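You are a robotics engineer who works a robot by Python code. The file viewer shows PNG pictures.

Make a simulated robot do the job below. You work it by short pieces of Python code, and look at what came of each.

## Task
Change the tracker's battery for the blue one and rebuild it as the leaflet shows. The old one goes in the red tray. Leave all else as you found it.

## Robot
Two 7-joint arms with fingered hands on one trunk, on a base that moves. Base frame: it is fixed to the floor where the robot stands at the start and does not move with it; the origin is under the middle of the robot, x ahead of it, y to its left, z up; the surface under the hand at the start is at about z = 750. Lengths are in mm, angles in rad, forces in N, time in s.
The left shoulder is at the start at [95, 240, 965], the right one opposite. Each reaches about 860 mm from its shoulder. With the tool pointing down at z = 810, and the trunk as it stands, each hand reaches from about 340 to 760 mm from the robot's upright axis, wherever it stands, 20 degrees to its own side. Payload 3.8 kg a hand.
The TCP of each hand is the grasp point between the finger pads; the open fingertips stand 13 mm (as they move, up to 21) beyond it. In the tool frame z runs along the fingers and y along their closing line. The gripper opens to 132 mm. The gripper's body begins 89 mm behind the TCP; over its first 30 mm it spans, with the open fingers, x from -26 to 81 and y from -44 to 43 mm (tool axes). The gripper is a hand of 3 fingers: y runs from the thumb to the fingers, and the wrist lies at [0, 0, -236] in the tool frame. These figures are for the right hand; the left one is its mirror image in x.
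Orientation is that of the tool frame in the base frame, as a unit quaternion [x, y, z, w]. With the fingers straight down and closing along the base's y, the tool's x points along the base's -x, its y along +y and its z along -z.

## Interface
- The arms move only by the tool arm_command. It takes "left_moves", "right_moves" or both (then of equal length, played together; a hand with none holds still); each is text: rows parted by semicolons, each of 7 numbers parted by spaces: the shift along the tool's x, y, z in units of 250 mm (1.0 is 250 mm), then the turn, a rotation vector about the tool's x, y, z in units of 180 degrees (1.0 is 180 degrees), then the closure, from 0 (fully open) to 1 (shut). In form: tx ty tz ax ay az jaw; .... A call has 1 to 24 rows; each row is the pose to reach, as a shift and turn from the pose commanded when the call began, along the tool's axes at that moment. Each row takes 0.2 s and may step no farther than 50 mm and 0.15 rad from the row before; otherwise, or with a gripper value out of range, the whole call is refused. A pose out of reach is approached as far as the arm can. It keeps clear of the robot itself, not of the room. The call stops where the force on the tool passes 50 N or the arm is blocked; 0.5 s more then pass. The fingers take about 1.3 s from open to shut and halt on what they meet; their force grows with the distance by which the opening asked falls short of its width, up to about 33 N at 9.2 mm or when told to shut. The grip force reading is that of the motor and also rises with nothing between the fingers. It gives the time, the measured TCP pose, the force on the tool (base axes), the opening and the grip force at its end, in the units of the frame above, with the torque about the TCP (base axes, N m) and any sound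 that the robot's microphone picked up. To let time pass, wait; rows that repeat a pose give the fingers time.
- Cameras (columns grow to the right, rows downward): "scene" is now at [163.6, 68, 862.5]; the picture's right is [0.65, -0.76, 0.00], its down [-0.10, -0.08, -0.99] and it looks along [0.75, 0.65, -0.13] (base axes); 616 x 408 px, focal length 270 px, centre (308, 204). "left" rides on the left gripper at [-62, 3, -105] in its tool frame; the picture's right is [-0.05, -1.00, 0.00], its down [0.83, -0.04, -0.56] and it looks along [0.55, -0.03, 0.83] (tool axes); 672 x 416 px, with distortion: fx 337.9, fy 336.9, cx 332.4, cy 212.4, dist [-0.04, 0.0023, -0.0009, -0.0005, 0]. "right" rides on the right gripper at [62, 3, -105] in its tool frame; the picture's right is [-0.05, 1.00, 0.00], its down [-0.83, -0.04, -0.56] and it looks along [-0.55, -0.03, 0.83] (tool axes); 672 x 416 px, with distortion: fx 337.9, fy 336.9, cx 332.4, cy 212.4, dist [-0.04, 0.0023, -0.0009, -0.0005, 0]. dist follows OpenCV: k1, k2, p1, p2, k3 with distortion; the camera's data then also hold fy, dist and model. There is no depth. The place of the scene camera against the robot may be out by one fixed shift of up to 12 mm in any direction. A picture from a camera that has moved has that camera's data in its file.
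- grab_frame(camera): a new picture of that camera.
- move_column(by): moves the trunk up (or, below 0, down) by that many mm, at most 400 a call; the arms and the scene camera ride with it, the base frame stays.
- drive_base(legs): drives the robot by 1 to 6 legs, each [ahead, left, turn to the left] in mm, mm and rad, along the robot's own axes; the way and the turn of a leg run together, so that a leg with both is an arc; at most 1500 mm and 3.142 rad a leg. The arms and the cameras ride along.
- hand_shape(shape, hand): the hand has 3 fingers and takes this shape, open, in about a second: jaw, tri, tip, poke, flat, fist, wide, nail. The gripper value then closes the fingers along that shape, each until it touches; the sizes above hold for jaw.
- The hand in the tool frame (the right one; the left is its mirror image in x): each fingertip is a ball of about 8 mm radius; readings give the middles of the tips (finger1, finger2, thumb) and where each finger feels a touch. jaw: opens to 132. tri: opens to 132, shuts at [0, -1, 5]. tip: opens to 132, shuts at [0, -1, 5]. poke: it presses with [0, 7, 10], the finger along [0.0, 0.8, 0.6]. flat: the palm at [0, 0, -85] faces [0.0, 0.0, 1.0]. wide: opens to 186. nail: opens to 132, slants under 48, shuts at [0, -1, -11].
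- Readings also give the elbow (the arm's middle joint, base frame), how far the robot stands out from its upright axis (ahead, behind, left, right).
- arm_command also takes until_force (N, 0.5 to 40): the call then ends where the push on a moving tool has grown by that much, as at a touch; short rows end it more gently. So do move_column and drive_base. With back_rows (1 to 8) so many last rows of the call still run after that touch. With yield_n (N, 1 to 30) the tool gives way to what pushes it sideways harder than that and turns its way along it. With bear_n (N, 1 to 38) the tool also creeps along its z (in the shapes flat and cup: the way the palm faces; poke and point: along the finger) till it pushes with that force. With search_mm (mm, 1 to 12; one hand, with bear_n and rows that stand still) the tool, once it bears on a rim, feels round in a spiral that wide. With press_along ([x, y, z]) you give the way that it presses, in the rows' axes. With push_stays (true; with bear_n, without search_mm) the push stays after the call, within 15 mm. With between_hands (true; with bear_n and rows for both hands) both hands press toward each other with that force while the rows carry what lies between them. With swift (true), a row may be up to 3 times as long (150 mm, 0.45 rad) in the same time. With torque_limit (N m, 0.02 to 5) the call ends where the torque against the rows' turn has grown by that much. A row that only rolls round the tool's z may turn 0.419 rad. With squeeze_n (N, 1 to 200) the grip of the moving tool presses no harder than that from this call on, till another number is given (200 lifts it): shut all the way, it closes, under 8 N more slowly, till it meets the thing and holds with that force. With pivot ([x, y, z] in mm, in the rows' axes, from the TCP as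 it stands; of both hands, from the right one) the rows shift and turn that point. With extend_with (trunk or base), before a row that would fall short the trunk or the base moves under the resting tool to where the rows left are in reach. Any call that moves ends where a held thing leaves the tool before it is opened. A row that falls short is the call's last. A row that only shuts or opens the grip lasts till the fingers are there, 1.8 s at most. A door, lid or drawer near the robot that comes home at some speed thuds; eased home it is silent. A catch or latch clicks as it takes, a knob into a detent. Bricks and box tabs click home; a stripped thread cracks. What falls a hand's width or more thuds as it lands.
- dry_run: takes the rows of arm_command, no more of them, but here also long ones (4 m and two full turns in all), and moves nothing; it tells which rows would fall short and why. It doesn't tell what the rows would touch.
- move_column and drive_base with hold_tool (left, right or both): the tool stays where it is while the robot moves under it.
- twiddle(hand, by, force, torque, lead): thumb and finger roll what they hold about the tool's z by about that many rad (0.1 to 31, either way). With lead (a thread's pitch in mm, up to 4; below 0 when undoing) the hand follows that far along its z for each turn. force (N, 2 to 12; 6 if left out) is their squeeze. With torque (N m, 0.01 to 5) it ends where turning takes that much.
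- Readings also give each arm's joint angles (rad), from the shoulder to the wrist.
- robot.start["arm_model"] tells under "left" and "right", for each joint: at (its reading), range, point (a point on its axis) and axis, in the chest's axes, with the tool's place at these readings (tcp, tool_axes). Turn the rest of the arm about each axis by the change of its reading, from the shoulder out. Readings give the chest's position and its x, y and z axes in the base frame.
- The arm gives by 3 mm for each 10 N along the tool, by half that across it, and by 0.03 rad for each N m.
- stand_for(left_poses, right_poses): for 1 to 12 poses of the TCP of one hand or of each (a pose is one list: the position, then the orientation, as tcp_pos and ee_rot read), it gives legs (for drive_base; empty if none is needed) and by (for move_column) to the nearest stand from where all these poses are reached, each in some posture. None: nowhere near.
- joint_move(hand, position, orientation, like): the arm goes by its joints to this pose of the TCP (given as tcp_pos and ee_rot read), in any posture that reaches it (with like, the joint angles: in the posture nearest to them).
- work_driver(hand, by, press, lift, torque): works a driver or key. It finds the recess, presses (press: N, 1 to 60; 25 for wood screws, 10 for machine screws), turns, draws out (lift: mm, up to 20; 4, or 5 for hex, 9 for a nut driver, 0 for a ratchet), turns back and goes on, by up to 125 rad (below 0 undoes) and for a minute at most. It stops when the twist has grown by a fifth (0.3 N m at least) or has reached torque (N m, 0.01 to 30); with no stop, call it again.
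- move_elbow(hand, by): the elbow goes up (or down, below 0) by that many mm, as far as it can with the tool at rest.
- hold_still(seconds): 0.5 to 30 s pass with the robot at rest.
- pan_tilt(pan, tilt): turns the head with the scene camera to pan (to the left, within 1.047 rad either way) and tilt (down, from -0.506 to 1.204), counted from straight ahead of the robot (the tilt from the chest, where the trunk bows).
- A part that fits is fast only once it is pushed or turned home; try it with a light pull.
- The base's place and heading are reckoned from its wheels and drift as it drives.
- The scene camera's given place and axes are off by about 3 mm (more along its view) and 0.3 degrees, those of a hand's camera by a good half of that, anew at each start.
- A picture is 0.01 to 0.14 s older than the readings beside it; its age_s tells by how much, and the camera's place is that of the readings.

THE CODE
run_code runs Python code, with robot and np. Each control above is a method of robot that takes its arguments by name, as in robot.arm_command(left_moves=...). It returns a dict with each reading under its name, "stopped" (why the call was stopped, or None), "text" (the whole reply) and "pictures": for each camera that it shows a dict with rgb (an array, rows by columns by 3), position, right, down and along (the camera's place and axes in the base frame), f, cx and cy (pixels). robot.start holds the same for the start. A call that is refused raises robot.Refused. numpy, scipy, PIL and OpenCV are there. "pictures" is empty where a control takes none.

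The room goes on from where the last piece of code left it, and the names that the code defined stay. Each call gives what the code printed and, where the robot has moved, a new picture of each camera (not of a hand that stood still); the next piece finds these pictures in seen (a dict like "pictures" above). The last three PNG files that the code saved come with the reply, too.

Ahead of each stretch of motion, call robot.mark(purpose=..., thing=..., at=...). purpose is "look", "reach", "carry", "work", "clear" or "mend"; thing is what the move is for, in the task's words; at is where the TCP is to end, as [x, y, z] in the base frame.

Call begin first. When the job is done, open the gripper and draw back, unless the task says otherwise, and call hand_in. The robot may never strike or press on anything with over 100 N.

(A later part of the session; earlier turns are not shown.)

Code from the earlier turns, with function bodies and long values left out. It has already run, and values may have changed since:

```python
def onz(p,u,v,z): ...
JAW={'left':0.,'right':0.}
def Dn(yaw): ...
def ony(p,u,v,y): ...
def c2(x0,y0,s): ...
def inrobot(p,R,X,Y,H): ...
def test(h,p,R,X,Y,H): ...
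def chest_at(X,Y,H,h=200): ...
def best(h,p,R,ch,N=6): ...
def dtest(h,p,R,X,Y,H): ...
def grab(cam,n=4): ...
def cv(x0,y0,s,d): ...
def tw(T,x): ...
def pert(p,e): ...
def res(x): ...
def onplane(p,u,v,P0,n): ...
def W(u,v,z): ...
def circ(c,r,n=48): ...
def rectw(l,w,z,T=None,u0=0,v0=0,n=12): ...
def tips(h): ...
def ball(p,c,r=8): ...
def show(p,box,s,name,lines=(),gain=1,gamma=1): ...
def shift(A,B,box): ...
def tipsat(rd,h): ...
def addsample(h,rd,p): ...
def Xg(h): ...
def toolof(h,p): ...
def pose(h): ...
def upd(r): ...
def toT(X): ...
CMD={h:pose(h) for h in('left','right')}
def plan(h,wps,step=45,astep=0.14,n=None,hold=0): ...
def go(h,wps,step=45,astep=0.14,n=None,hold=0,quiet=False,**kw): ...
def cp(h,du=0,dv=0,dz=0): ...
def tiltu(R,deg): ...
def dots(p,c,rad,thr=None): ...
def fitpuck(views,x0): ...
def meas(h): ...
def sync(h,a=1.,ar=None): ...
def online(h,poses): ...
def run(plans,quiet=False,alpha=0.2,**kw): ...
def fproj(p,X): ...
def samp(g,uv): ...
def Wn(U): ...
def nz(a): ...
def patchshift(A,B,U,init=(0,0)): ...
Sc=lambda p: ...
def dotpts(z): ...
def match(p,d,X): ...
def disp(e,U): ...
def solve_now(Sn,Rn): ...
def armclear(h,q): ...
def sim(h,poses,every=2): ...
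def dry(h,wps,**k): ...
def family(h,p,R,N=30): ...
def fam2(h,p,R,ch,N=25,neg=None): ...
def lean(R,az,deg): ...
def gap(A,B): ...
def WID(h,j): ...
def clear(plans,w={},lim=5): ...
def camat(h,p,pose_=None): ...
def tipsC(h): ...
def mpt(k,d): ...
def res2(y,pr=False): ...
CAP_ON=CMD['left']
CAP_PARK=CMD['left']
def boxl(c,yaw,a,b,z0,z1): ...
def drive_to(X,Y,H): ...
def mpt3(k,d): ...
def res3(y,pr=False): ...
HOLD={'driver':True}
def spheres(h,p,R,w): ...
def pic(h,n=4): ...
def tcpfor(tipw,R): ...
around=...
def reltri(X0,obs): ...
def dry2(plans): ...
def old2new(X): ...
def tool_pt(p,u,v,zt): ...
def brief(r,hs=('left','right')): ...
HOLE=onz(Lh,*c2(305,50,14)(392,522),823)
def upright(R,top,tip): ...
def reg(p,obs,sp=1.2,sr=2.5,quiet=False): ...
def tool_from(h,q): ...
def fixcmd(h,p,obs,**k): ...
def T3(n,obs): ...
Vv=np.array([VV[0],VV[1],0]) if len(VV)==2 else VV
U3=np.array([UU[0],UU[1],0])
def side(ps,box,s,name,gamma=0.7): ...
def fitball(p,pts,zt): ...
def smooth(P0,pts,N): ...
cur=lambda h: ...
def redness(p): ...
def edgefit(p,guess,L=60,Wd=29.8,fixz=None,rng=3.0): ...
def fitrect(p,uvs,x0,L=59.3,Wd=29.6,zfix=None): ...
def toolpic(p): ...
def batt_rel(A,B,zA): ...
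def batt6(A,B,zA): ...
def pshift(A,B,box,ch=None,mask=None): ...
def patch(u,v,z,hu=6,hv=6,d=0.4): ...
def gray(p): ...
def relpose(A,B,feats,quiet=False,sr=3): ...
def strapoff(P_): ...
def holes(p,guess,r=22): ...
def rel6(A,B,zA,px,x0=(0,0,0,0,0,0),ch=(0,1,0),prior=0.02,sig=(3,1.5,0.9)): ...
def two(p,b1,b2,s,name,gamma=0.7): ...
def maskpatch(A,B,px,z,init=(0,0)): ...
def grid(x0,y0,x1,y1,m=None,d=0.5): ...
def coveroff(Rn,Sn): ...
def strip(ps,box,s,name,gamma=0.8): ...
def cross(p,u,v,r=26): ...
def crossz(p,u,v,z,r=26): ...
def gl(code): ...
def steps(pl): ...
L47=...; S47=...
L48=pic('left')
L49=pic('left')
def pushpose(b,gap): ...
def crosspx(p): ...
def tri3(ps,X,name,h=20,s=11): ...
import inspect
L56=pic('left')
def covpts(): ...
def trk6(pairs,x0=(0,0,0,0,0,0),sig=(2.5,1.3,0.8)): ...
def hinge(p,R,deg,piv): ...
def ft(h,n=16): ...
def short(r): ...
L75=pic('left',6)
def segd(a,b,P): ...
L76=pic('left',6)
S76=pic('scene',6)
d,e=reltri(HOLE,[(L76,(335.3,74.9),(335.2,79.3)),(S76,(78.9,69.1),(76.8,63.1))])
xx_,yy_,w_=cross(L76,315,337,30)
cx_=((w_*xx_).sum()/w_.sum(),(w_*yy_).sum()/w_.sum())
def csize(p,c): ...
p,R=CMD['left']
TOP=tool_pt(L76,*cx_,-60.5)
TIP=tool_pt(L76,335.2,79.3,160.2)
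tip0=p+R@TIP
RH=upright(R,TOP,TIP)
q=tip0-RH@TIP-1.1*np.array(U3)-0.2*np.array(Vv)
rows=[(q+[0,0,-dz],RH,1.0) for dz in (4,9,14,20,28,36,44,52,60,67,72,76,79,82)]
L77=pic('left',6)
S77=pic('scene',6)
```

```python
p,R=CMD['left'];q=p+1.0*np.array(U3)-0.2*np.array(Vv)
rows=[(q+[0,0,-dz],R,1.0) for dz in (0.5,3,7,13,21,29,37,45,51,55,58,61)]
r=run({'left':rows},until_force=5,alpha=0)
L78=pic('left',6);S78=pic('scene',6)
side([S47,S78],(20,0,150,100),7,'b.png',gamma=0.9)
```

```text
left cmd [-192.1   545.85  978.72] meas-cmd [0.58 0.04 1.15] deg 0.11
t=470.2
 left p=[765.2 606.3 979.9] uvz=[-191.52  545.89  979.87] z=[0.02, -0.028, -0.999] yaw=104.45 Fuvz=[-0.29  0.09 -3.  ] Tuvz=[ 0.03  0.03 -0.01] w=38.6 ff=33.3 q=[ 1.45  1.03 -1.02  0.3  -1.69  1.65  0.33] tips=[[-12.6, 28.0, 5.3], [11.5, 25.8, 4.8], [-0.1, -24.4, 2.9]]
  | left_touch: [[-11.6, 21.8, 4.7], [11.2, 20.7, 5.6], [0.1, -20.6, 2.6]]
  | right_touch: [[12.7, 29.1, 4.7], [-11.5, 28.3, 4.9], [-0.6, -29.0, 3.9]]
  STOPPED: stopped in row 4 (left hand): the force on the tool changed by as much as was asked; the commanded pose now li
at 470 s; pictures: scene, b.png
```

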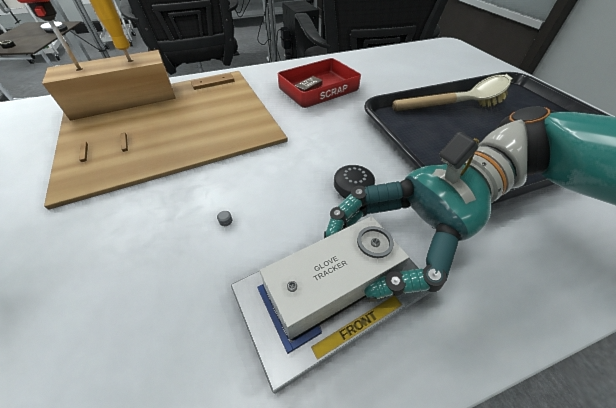

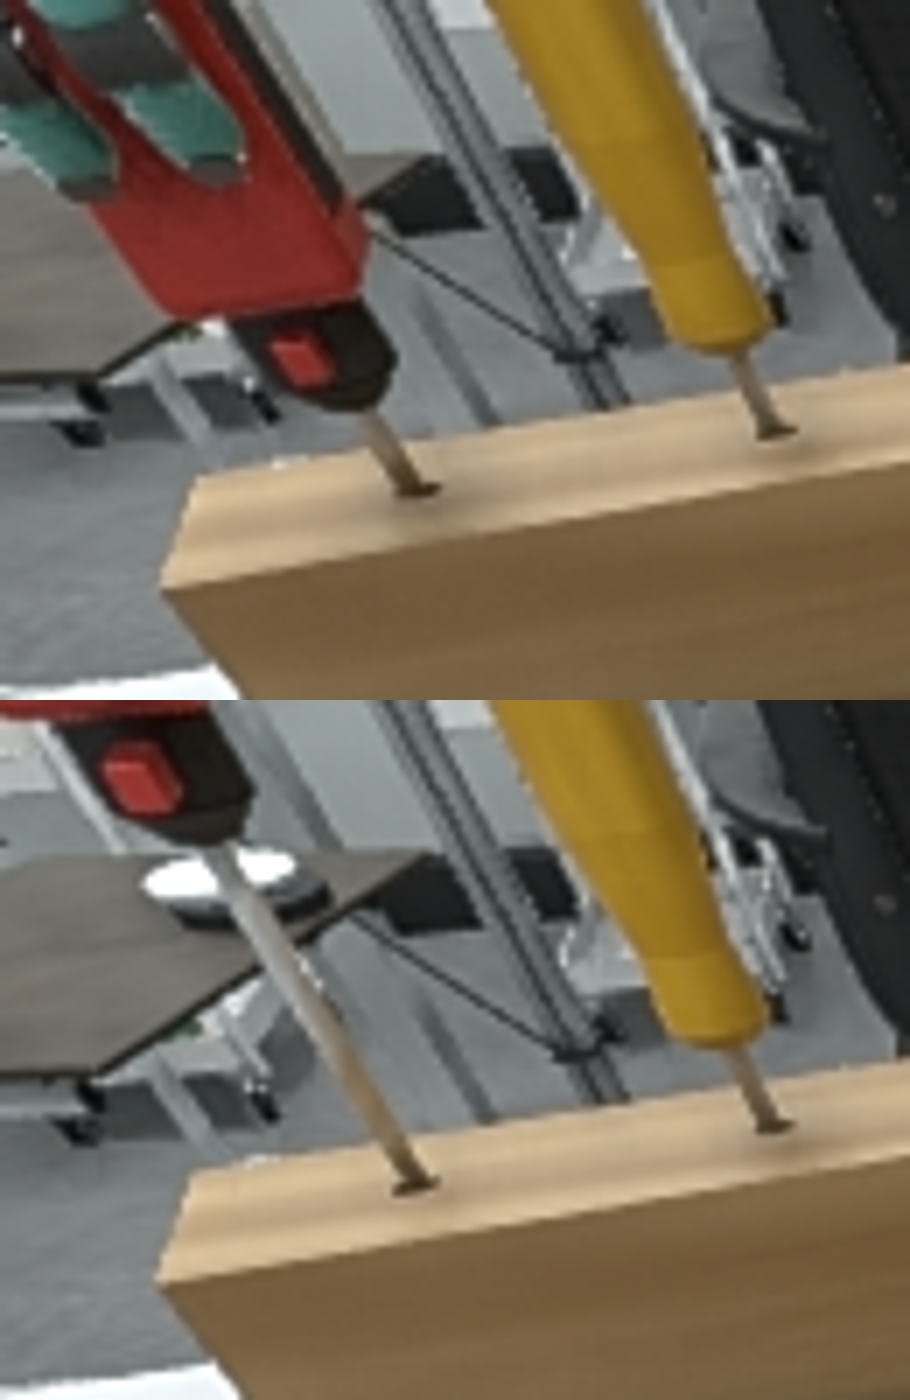

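```python
dry('left',[(cp('left',0,0,-58),CMD['left'][1],1.0)])
sim('left',[(cp('left',0,0,-dz),CMD['left'][1],1.0) for dz in (0,20,40,58)],1)
L78=pic('left',12);S78=pic('scene',12)
side([L77,L78],(320,68,350,100),24,'a.png',gamma=0.7)
side([S78],(62,45,98,78),24,'b.png',gamma=0.9)
print(r['text'])
```

```text
every row is in reach
0 [-192.  546.  979.] e0.0 [ 1.44  1.05 -1.01  0.33 -1.69  1.65  0.34] elbow [ 471.  610. 1201.] leaflet 200
1 [-192.  546.  959.] e0.0 [ 1.4   1.04 -1.01  0.34 -1.68  1.62  0.35] elbow [ 471.  613. 1190.] leaflet 192
2 [-192.  546.  939.] e0.0 [ 1.37  1.02 -1.    0.33 -1.67  1.58  0.34] elbow [ 471.  611. 1180.] leaflet 186
3 [-192.  546.  921.] e0.0 [ 1.35  0.99 -1.    0.29 -1.67  1.55  0.32] elbow [ 471.  604. 1172.] leaflet 182
t: 470.2
left_tcp_pos: [765.8, 607.3, 980.4]
left_ee_rot: [0.791, -0.612, 0.001, 0.017]
left_wrist_force: [0.0, 0.3, -3.0]
left_ft_torque: [0.04, -0.02, -0.01]
left_grip_width: 38.6
left_finger_force: 33.3
left_shape: jaw
left_fingertips: [[-12.6, 28.0, 5.3], [11.5, 25.8, 4.8], [-0.1, -24.4, 2.9]]
left_touch: [[-11.6, 21.8, 4.7], [11.2, 20.7, 5.6], [0.1, -20.6, 2.6]]
left_joint angles: [1.452, 1.035, -1.018, 0.3, -1.693, 1.649, 0.328]
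left_elbow: [471.1, 602.0, 1202.5]
right_tcp_pos: [313.9, 231.2, 793.2]
right_ee_rot: [0.464, 0.644, 0.358, -0.492]
right_wrist_force: [-0.6, 0.0, 0.9]
right_ft_torque: [0.01, -0.01, -0.01]
right_grip_width: 48.9
right_finger_force: 20.1
right_shape: jaw
right_fingertips: [[12.0, 33.2, 4.7], [-12.1, 33.1, 5.5], [0.3, -33.2, 4.3]]
right_touch: [[12.7, 29.1, 4.7], [-11.5, 28.3, 4.9], [-0.6, -29.0, 3.9]]
right_joint angles: [0.962, 0.332, -1.047, 0.848, 2.229, -1.616, -0.407]
right_elbow: [111.8, -4.4, 981.1]
left joints allow a turn about the tool's z of: [3.316, -2.793]
trunk travel left (down, up): [-479.0, 3.0]
robot x, y, heading: [14.5, 368.4, -0.506]
stands out: [600.0, 280.0, 646.0, 352.0]
chest position: [-1.1, 375.9, 1181.6]
chest axes: [[0.8664, -0.4806, -0.1358], [0.4851, 0.8745, -0.0001], [0.1188, -0.0658, 0.9907]]
head pan, tilt: [0.302, 0.852]
stopped in row 4 (left hand): the force on the tool changed by as much as was asked; the commanded pose now lies on the row's line, as far along as the tool got
at 470 s; pictures: scene, a.png, b.png
```

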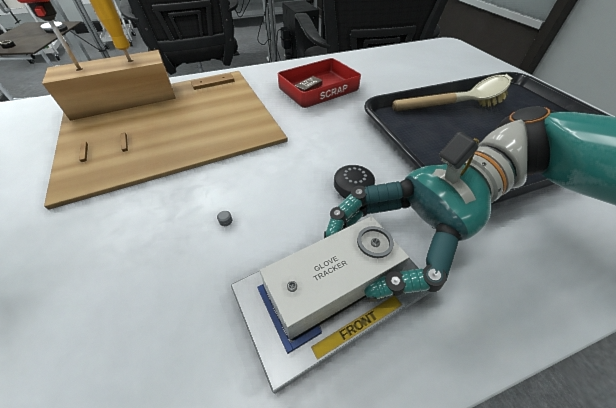

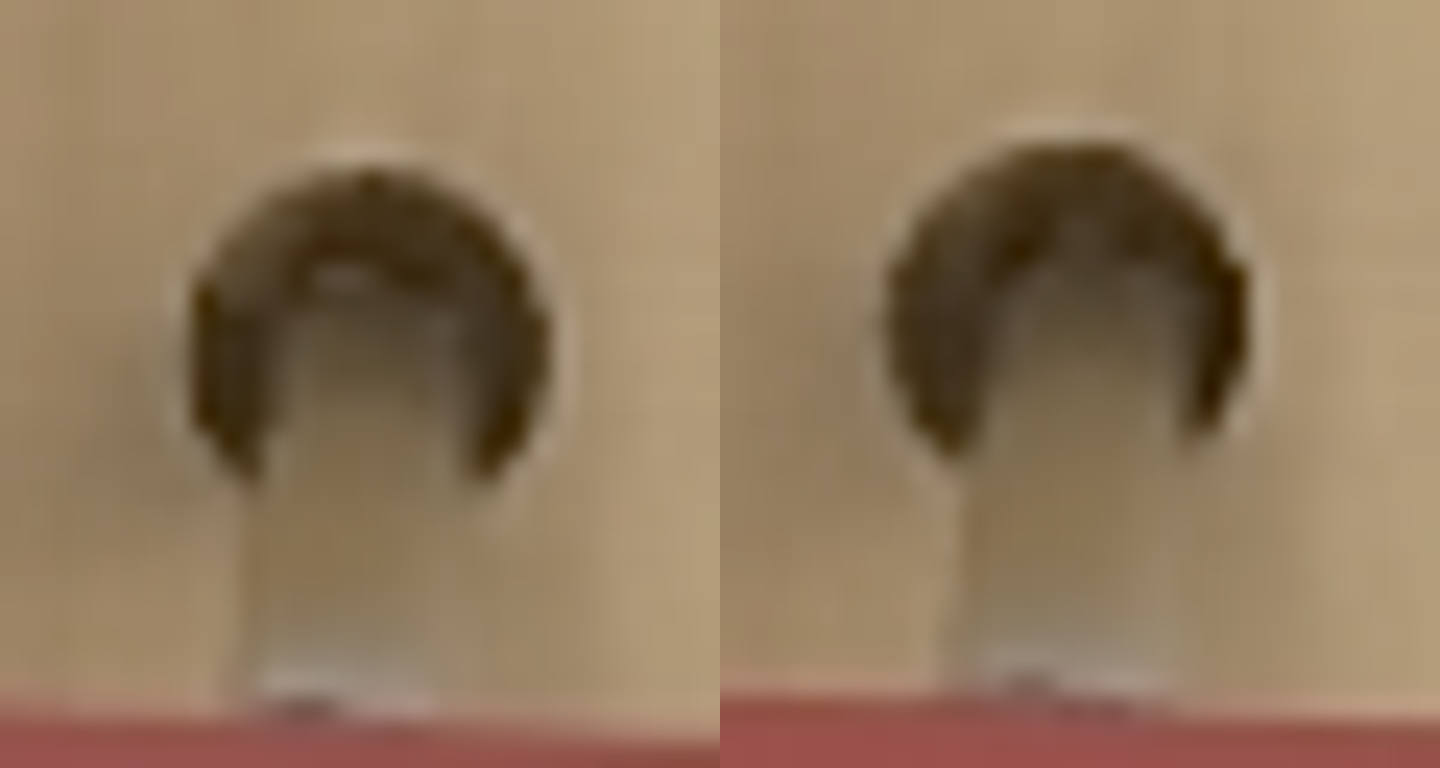

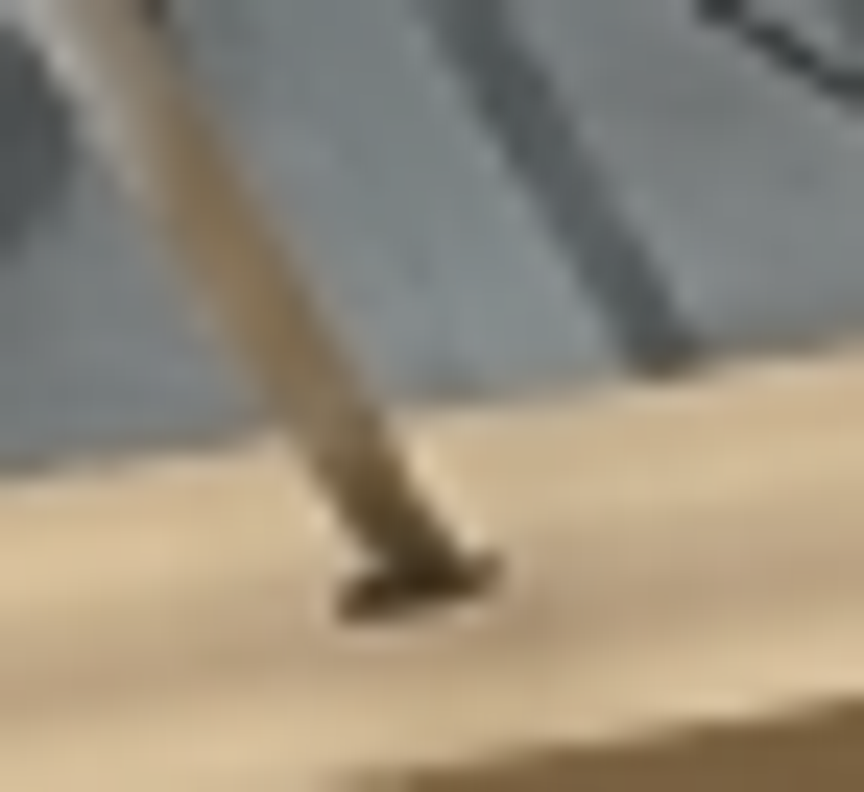

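```python
sync('right')
p,R=CMD['left'];q=p-1.9*np.array(U3)-0.5*np.array(Vv)
rows=[((p+q)/2+[0,0,0.8],R,1.0),(q+[0,0,0.5],R,1.0)]+[(q+[0,0,-dz],R,1.0) for dz in (2,5,10,16,24,32,40,47,52,55,58,61)]
r=run({'left':rows},until_force=5,alpha=0)
L79=pic('left',6);S79=pic('scene',6)
side([S47,S79],(20,0,150,100),7,'b.png',gamma=0.9)
```

```text
left cmd [-194.    545.35  924.91] meas-cmd [ 1.08 -1.1   0.  ] deg 0.18
t=474.0
 left p=[763.2 607.2 924.9] uvz=[-192.92  544.26  924.91] z=[0.02, -0.027, -0.999] yaw=104.50 Fuvz=[-0.54  0.28 -0.5 ] Tuvz=[-0.03  0.01  0.02] w=38.9 ff=33.2 q=[ 1.34  1.03 -1.    0.36 -1.66  1.56  0.36] tips=[[-12.6, 28.0, 5.3], [11.5, 25.8, 4.8], [-0.1, -24.4, 2.9]]
  | left_touch: [[-11.6, 21.6, 4.3], [11.9, 20.9, 4.5], [-0.1, -19.7, 2.7]]
  | right_touch: [[11.4, 28.8, 4.4], [-10.4, 29.2, 5.4], [0.5, -28.7, 2.7]]
  STOPPED: stopped in row 14 (left hand): the force on the tool changed by as much as was asked; the commanded pose now l
at 474 s; pictures: scene, left, b.png
```

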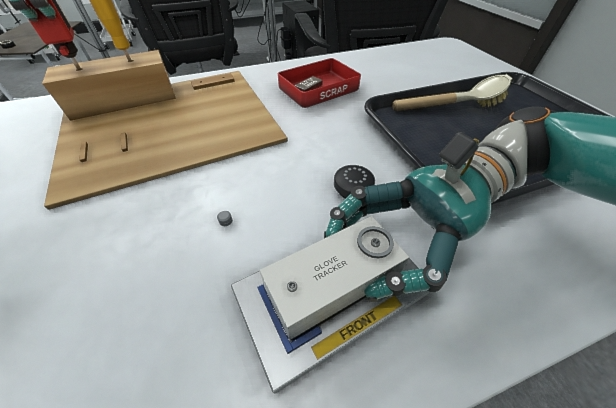

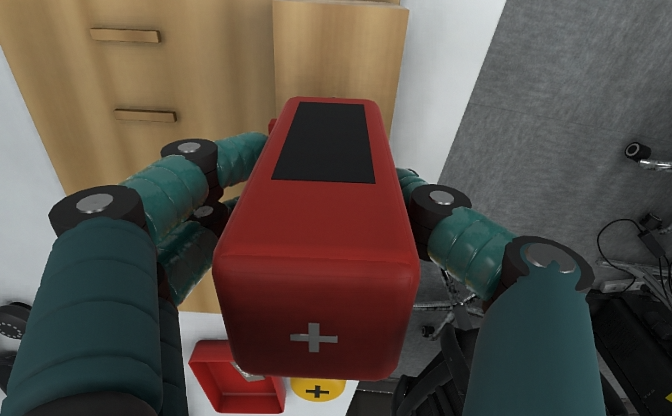

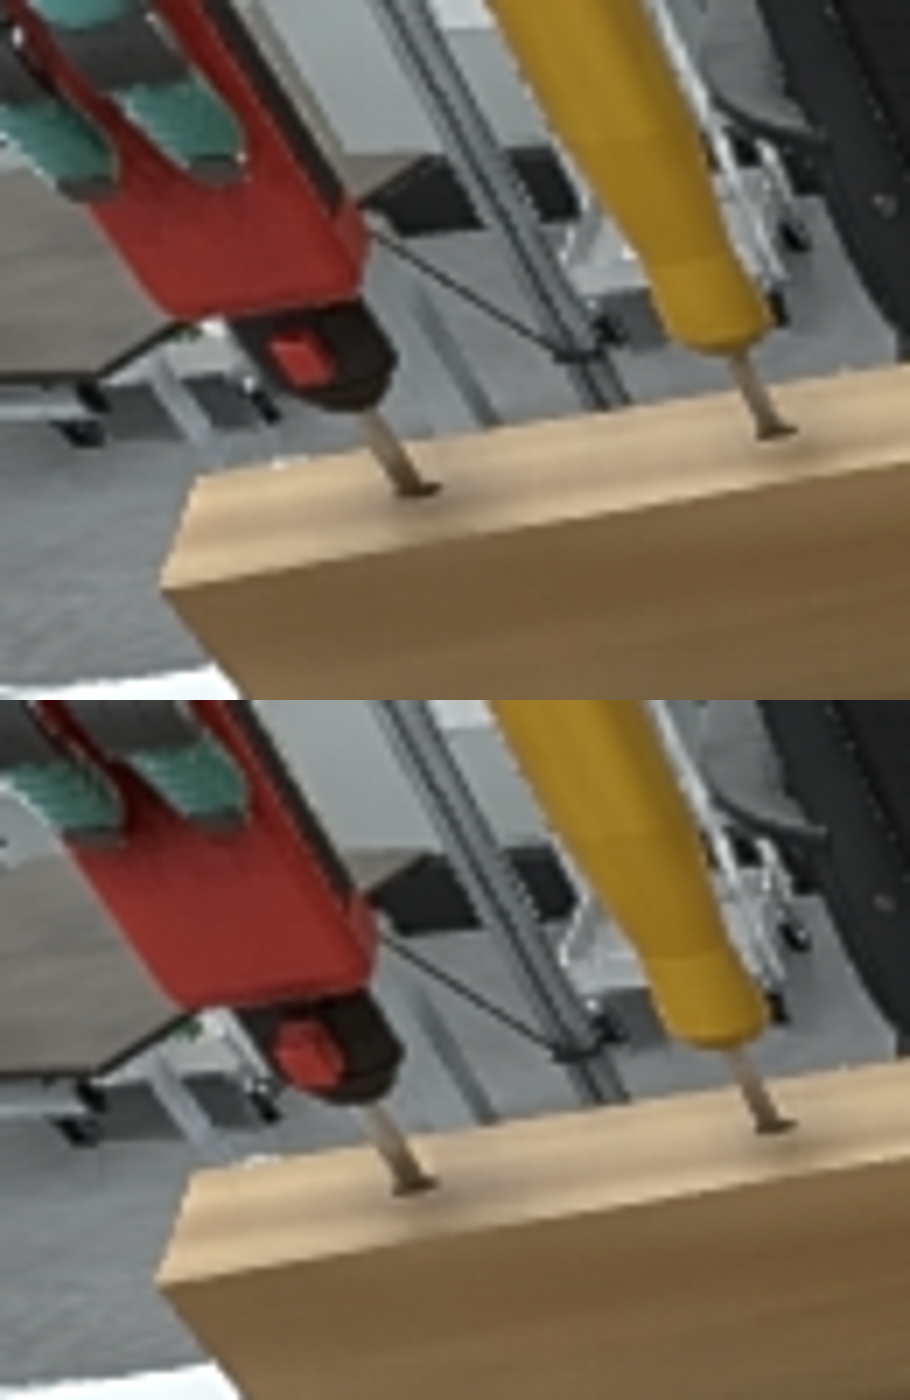

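```python
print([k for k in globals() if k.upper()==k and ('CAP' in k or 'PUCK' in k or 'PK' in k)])
print(CAP_PARK, toT(CAP_PARK[0]))
for k in [k for k in globals() if k.upper()==k and ('CAP' in k or 'PUCK' in k)]:
    v=globals()[k];print(k, toT(v[0]) if isinstance(v,tuple) else v, v[1] if isinstance(v,tuple) else '')
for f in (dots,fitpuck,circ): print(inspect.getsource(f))
for i in range(6,24):
    P=globals().get('L%d'%i)
    if isinstance(P,dict) and 'tool' in P: print('L',i,toT(P['tool'][0]))
    P=globals().get('R%d'%i)
    if isinstance(P,dict) and 'tool' in P: print('R',i,toT(P['tool'][0]),P['tool'][1][:,2])
```

```text
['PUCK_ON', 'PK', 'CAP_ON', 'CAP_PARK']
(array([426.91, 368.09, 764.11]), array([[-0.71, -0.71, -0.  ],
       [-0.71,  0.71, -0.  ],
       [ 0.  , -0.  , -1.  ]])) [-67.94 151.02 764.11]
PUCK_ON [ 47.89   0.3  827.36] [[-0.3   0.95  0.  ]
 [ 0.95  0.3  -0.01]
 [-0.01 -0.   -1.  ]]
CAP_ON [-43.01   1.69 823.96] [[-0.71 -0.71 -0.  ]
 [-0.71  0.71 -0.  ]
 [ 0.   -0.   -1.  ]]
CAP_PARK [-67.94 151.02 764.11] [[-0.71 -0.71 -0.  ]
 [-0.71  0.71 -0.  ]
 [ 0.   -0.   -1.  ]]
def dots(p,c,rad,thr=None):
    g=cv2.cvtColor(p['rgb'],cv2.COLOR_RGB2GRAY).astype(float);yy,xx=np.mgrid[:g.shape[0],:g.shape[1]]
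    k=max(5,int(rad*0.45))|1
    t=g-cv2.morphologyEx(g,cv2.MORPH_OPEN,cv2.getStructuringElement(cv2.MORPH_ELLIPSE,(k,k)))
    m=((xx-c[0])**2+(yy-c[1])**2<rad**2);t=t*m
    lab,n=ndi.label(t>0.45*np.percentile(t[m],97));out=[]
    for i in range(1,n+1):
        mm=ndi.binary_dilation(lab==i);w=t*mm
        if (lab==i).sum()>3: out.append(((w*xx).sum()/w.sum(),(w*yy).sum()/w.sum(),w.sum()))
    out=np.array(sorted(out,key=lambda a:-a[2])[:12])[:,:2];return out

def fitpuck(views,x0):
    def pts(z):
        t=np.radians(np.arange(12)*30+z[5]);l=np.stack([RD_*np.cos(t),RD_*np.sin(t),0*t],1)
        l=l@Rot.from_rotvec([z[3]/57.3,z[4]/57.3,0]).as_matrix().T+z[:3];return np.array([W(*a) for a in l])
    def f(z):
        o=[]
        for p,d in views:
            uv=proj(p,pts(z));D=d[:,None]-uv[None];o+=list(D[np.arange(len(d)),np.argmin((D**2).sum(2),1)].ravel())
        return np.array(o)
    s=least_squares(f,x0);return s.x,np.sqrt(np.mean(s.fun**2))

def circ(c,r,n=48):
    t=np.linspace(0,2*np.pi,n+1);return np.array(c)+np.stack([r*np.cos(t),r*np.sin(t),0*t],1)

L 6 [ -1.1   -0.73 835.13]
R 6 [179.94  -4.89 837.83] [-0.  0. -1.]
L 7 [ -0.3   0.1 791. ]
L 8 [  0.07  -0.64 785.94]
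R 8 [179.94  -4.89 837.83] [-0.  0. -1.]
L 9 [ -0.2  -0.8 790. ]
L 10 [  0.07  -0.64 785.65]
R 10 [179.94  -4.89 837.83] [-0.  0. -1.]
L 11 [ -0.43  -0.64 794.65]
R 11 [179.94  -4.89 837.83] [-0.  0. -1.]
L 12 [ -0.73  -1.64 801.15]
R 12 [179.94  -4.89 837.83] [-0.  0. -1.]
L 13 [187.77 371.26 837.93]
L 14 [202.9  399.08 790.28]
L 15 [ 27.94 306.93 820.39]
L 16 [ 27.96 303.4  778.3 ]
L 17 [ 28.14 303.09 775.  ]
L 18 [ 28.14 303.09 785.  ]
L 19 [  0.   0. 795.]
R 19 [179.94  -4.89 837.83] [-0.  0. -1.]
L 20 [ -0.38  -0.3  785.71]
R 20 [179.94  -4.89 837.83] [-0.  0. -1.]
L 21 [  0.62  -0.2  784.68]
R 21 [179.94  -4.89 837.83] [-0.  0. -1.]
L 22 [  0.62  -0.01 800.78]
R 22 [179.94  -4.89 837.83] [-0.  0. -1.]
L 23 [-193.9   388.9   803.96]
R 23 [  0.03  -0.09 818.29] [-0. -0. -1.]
at 474 s; pictures: none, as the robot has not moved
```

```python
p,R=CMD['left'];RC=Dn(45);capT=CAP_PARK[0].copy()
rel=[(p,R,0.8),(p,R,0.62),(p,R,0.5),(p+[0,0,3],R,0.46)]
up=p+[0,0,3]
wps=[(up+[-1,0,92],R,0.46),(np.array([700,580,1018.]),Dn(95),0.5),(np.array([500,430,900.]),Dn(58),0.66),(capT+[0,0,62],RC,0.70),(capT+[0,0,36],RC,0.70)]
pL=smooth(rel[-1],wps,24);pl={'left':pL}
print(steps({'left':rel+pL}),clear(pl,{'right':60}),dry2(pl));sim('left',pL,3)
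print(np.array([q[0] for q in pL[:12]]).round())
```

```text
left 28 max step 32 mm 0.079 rad total turn 59
gaps [492, 494, 498, 504, 512, 517, 492, 467, 437, 408, 379, 349, 318, 287, 256, 226, 197, 168, 143, 124, 110, 110, 110, 110]
['every row is in reach']
True (True, [492, 494, 498, 504, 512, 517, 492, 467, 437, 408, 379, 349, 318, 287, 256, 226, 197, 168, 143, 124, 110, 110, 110, 110]) True
0 [-194.  545.  931.] e0.0 [ 1.35  1.03 -1.    0.36 -1.66  1.57  0.35] elbow [ 470.  616. 1176.] leaflet 181
3 [-194.  545.  971.] e0.0 [ 1.41  1.07 -1.01  0.39 -1.67  1.64  0.37] elbow [ 470.  621. 1196.] leaflet 194
6 [-190.  507. 1019.] e0.0 [ 1.35  1.29 -0.97  0.9  -1.6   1.72  0.58] elbow [ 449.  688. 1214.] leaflet 198
9 [-167.  419.  990.] e0.0 [ 1.19  1.44 -0.94  1.45 -1.51  1.62  0.73] elbow [ 424.  737. 1211.] leaflet 195
12 [-138.  336.  948.] e0.0 [ 1.11  1.44 -0.95  1.77 -1.54  1.52  0.81] elbow [ 421.  743. 1198.] leaflet 186
15 [-109.  253.  907.] e0.0 [ 1.08  1.34 -1.    2.   -1.65  1.48  0.88] elbow [ 431.  725. 1173.] leaflet 168
18 [-81. 181. 852.] e0.0 [ 1.05  1.16 -1.09  2.08 -1.82  1.46  0.94] elbow [ 445.  686. 1128.] leaflet 134
21 [-68. 151. 811.] e0.0 [ 1.02  1.05 -1.16  2.07 -1.94  1.44  0.94] elbow [ 446.  662. 1098.] leaflet 111
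23 [-68. 151. 800.] e0.0 [ 1.01  1.04 -1.18  2.05 -1.96  1.42  0.94] elbow [ 444.  661. 1092.] leaflet 106
[[ 764.  609.  931.]
 [ 764.  609.  939.]
 [ 764.  609.  952.]
 [ 763.  609.  971.]
 [ 763.  609.  996.]
 [ 758.  606. 1020.]
 [ 728.  593. 1019.]
 [ 699.  579. 1017.]
 [ 676.  562. 1004.]
 [ 652.  544.  990.]
 [ 629.  526.  976.]
 [ 605.  509.  962.]]
at 474 s; pictures: scene
```

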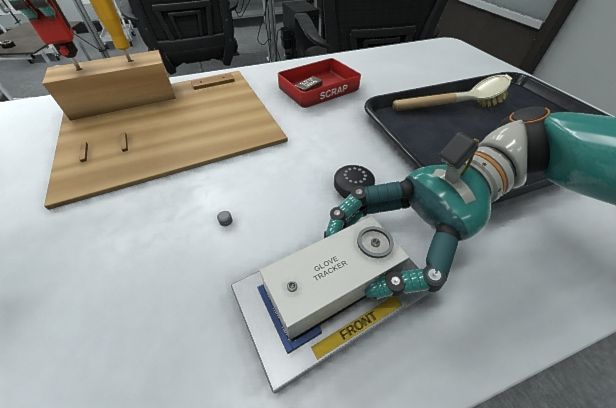

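```python
robot.mark(purpose='clear',thing='electric driver',at=(up+[0,0,95]).tolist())
HOLD['driver']=False
rise=[(up+[0,0,dz],R,0.46) for dz in (12,30,54,78,94)]
wps=[(np.array([735,596,1026.]),Dn(102),0.48),(np.array([690,574,1016.]),Dn(94),0.5),(np.array([500,430,900.]),Dn(58),0.66),(capT+[0,0,62],RC,0.70),(capT+[0,0,36],RC,0.70)]
pL=smooth(rise[-1],wps,20);assert steps({'left':rel+rise+pL})
r=run({'left':rel+rise},alpha=0,quiet=True);print(r['stopped'],r['left_wrist_force'],r['left_grip_width'],r.get('heard'))
assert not r['stopped']
robot.mark(purpose='reach',thing='grey cap',at=capT.tolist())
r=run({'left':pL},alpha=0.5)
L80=pic('left',6);S80=pic('scene',6);R80=pic('right',6)
cc=W(-70.6,149.6,763)
around(L80,cc,50,9,'a.png',[circ(cc,9),circ(cc-[0,0,13],9)])
around(R80,cc,30,12,'b.png',[circ(cc,9),circ(cc-[0,0,13],9)])
```

```text
left 29 max step 33 mm 0.081 rad total turn 59
None [-0.6, -0.2, 0.5] 70.4 None
left cmd [-67.94 151.02 800.11] meas-cmd [ 0.9  -0.24  0.7 ] deg 0.07
t=481.8
 left p=[427.  367.2 800.8] uvz=[-67.04 150.78 800.81] z=[0.001, 0.001, -1.0] yaw=45.00 Fuvz=[ 0.06  0.51 -0.2 ] Tuvz=[-0.01  0.01  0.02] w=40.6 ff=0.0 q=[ 0.98  1.03 -1.14  2.05 -1.97  1.44  0.93] tips=[[-11.5, 27.3, 5.1], [11.5, 27.2, 4.4], [-0.1, -29.0, 3.2]]
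  | right_touch: [[12.6, 28.8, 5.6], [-11.9, 29.5, 4.9], [0.2, -28.8, 4.0]]
a.png (np.int64(274), np.int64(99), np.int64(374), np.int64(199)) 9
b.png (np.int64(544), np.int64(75), np.int64(604), np.int64(135)) 12
at 482 s; pictures: scene, left, a.png, b.png
```

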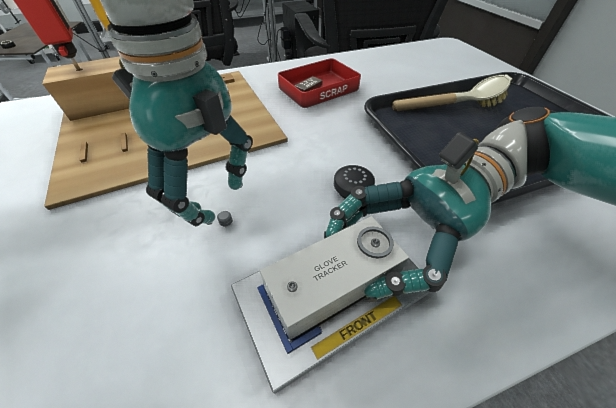

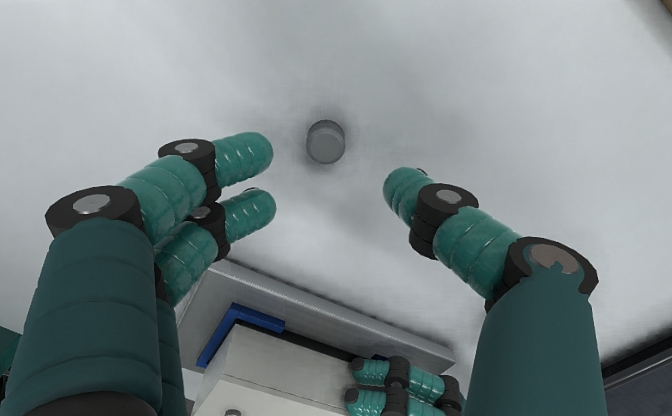

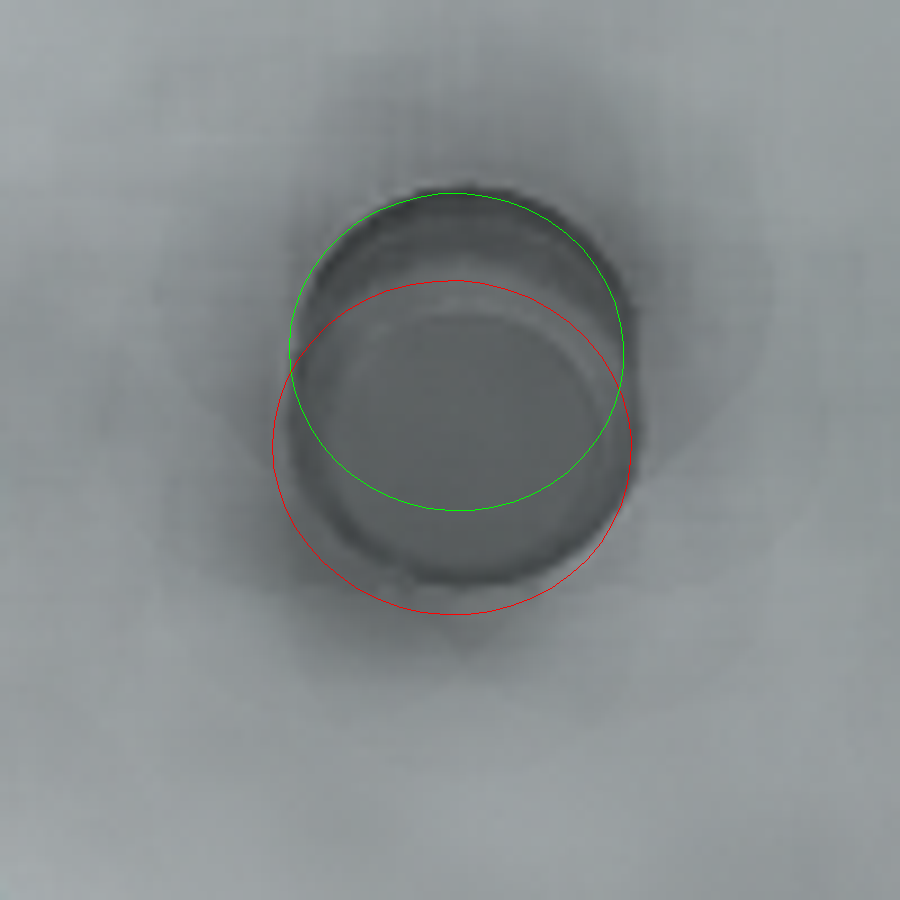

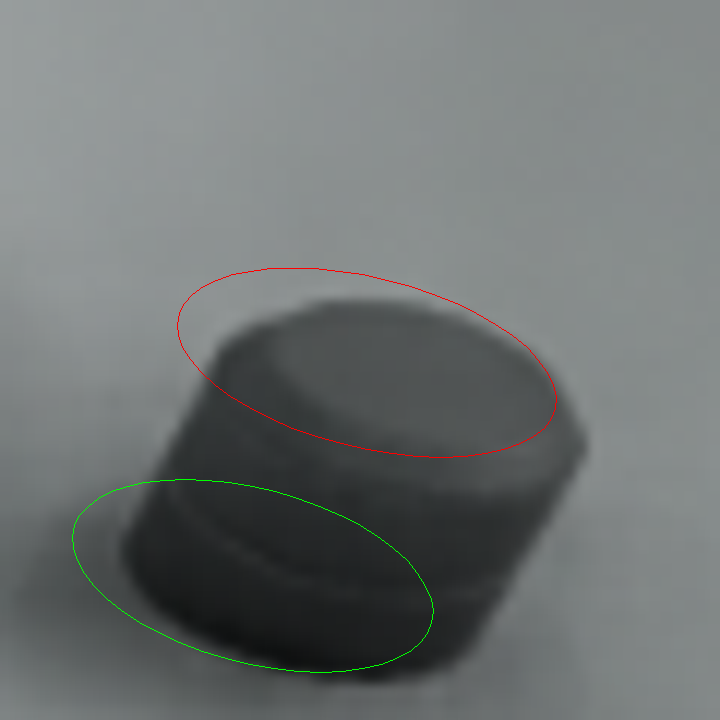

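```python
g=CAP_PARK[0]+np.array([0,0,0.1])+(CMD['left'][0]-meas('left')[0])*np.array([1,1,0])*0.5
rows=smooth(cur('left'),[(g,RC,0.745)],8)+[(g,RC,0.78),(g,RC,0.84),(g,RC,0.9),(g,RC,1.0),(g,RC,1.0),(g,RC,1.0)]
r=run({'left':rows},squeeze_n=14,alpha=0)
L81=pic('left',6);R81=pic('right',6)
around(L81,cc,70,6,'a.png');around(R81,cc,45,9,'b.png',gamma=0.7)
```

```text
left cmd [-68.17 151.08 764.21] meas-cmd [ 0.67 -0.33 -0.34] deg 0.11
t=484.5
 left p=[426.8 367.6 763.9] uvz=[-67.5  150.75 763.87] z=[0.001, 0.001, -1.0] yaw=45.06 Fuvz=[-0.25 -0.2  -0.05] Tuvz=[ 0.02 -0.01  0.  ] w=19.3 ff=14.1 q=[ 0.93  0.99 -1.18  1.98 -2.04  1.39  0.91] tips=[[-12.1, 13.0, 5.0], [12.3, 15.4, 4.1], [0.2, -12.2, 2.0]]
  | left_touch: [[-6.3, 9.1, 4.3], [6.5, 10.5, 3.6], [0.4, -4.9, 1.6]]
  | right_touch: [[12.3, 28.5, 5.2], [-11.2, 28.5, 5.0], [-0.9, -28.9, 4.3]]
  STOPPED: stopped in row 10 (left hand): the held thing left the tool; the commanded pose is now the measured one
a.png (np.int64(253), np.int64(120), np.int64(393), np.int64(260)) 6
b.png (np.int64(529), np.int64(60), np.int64(619), np.int64(150)) 9
at 485 s; pictures: scene, left, a.png, b.png
```

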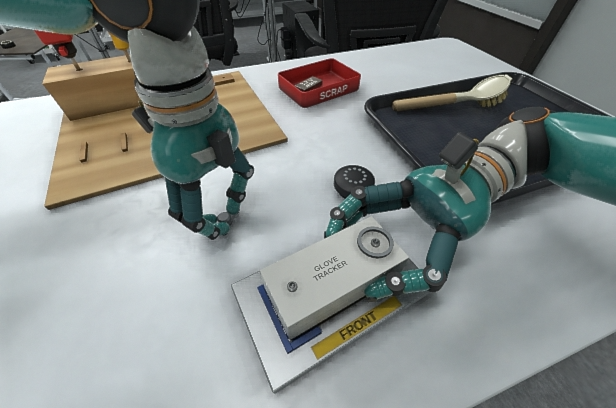

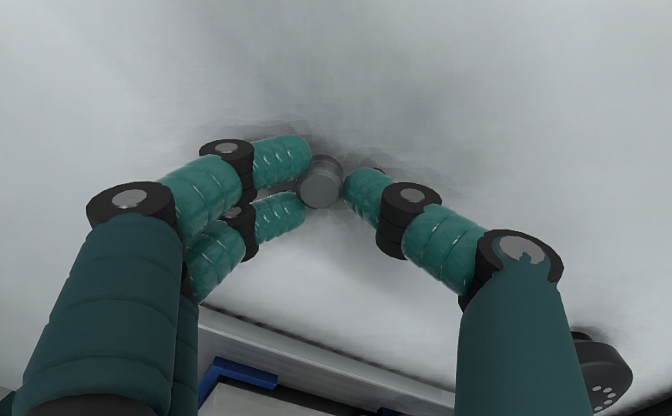

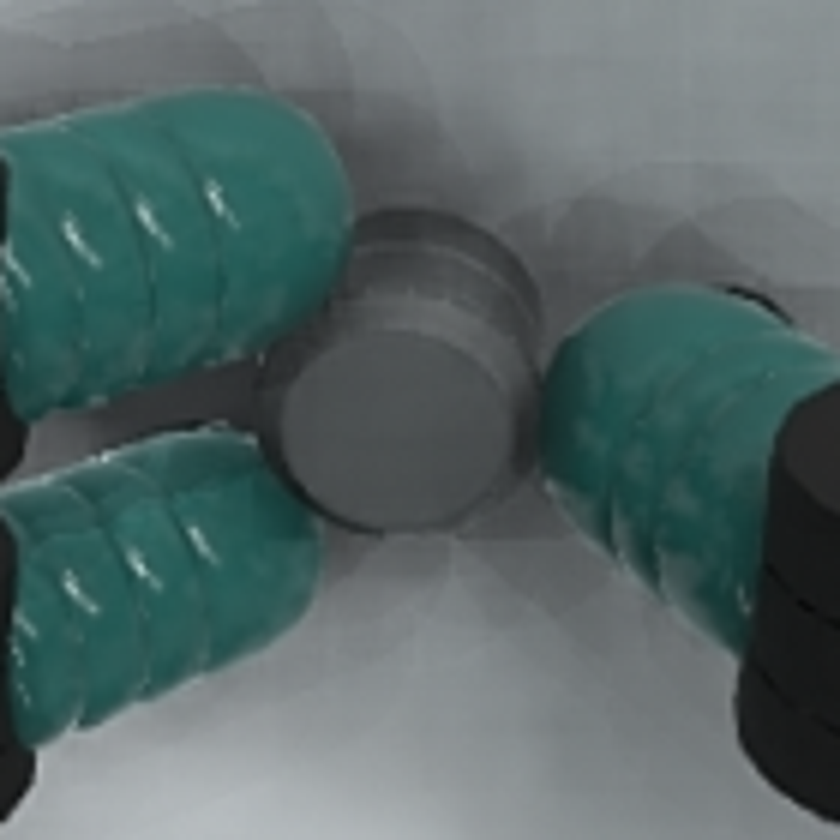

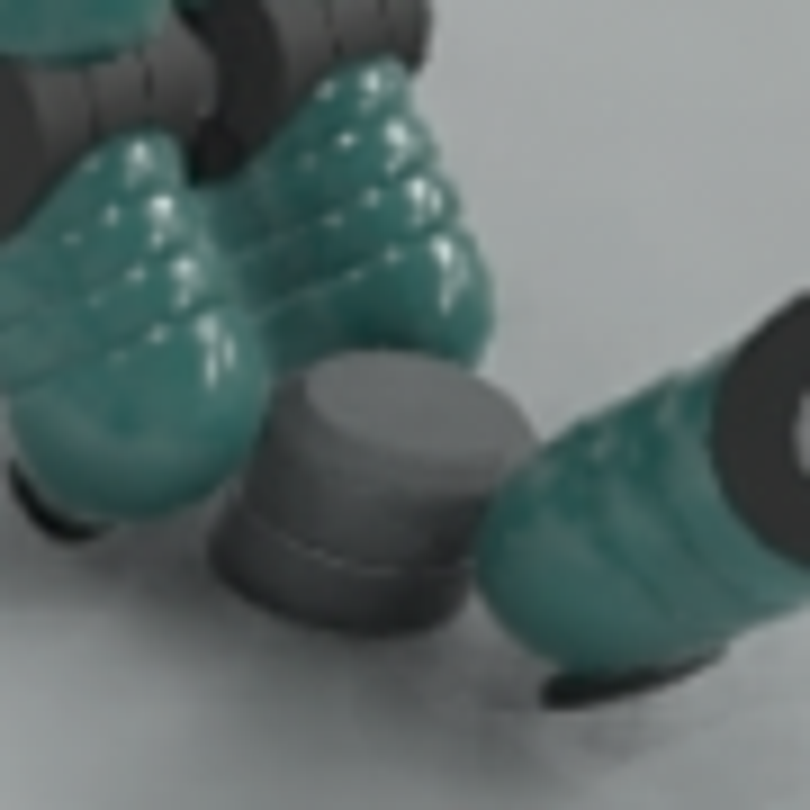

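```python
sync('left');JAW['left']=0.9
p,R=CMD['left']
hov=CAP_ON[0]+[0,0,13]
wps=[(p+[0,0,25],RC,1.0),(W(-62,100,838),RC,1.0),(W(-45,15,846),RC,1.0),(hov,RC,1.0)]
pL=smooth(cur('left'),wps,16);pL=[(a,b,1.0) for a,b,c in pL];pl={'left':pL+[pL[-1]]}
print(steps(pl),clear(pl,{'left':20,'right':60}),dry2(pl));sim('left',pL,5)
print(clear({'left':[(CAP_ON[0],RC,0.7)]},{'right':60}))
```

```text
left 17 max step 17 mm 0.001 rad total turn 0
gaps [107, 111, 116, 112, 103, 95, 88, 81, 69, 59, 51, 47, 47, 46, 45, 45, 45]
['every row is in reach']
True (True, [107, 111, 116, 112, 103, 95, 88, 81, 69, 59, 51, 47, 47, 46, 45, 45, 45]) True
0 [-68. 151. 766.] e0.0 [ 0.94  0.99 -1.18  1.99 -2.04  1.39  0.91] elbow [ 436.  659. 1068.] leaflet 85
5 [-64. 121. 818.] e0.0 [ 1.01  0.99 -1.14  2.13 -1.96  1.5   1.03] elbow [ 445.  649. 1085.] leaflet 102
10 [-52.  48. 843.] e0.0 [ 1.08  0.83 -1.16  2.23 -1.96  1.63  1.28] elbow [ 450.  596. 1072.] leaflet 113
15 [-43.   2. 837.] e0.0 [ 1.09  0.7  -1.21  2.24 -2.01  1.68  1.41] elbow [ 444.  556. 1053.] leaflet 125
gaps [30]
(True, [30])
at 485 s; pictures: scene
```

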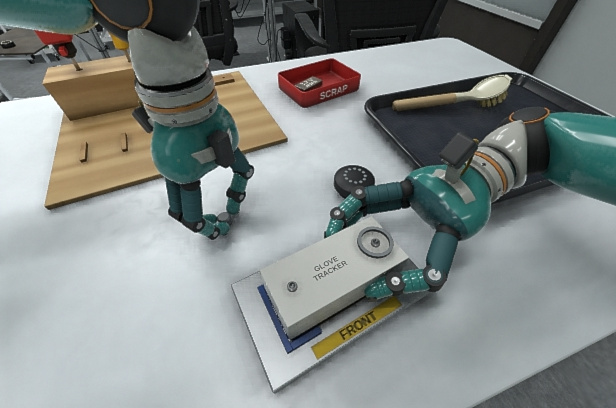

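```python
robot.mark(purpose='carry',thing='grey cap',at=CAP_ON[0].tolist())
r=run(pl,alpha=0.5)
L82=pic('left',6);R82=pic('right',6);S82=pic('scene',6)
show(L82,(265,120,385,240),7,'a.png',gamma=0.8);show(R82,(270,0,400,80),9,'b.png',gamma=0.7);show(S82,(255,245,335,315),11,'c.png',gamma=0.8)
```

```text
left cmd [-43.01   1.69 836.96] meas-cmd [-0.67  0.52  0.75] deg 0.16
t=488.2
 left p=[292.6 299.5 837.7] uvz=[-43.68   2.2  837.71] z=[0.001, 0.002, -1.0] yaw=45.08 Fuvz=[-0.19  0.06 -0.2 ] Tuvz=[-0.01 -0.03  0.  ] w=11.4 ff=9.4 q=[ 1.08  0.7  -1.19  2.24 -2.01  1.69  1.4 ] tips=[[-12.1, 11.6, 3.7], [11.5, 12.3, 4.3], [0.6, -10.9, 1.7]]
  | left_touch: [[-6.1, 9.3, 4.0], [8.5, 9.9, 6.1], [0.6, -4.2, 2.8]]
  | right_touch: [[11.6, 29.2, 4.8], [-11.6, 28.4, 5.2], [-0.8, -29.5, 3.8]]
at 488 s; pictures: scene, left, a.png, b.png, c.png
```

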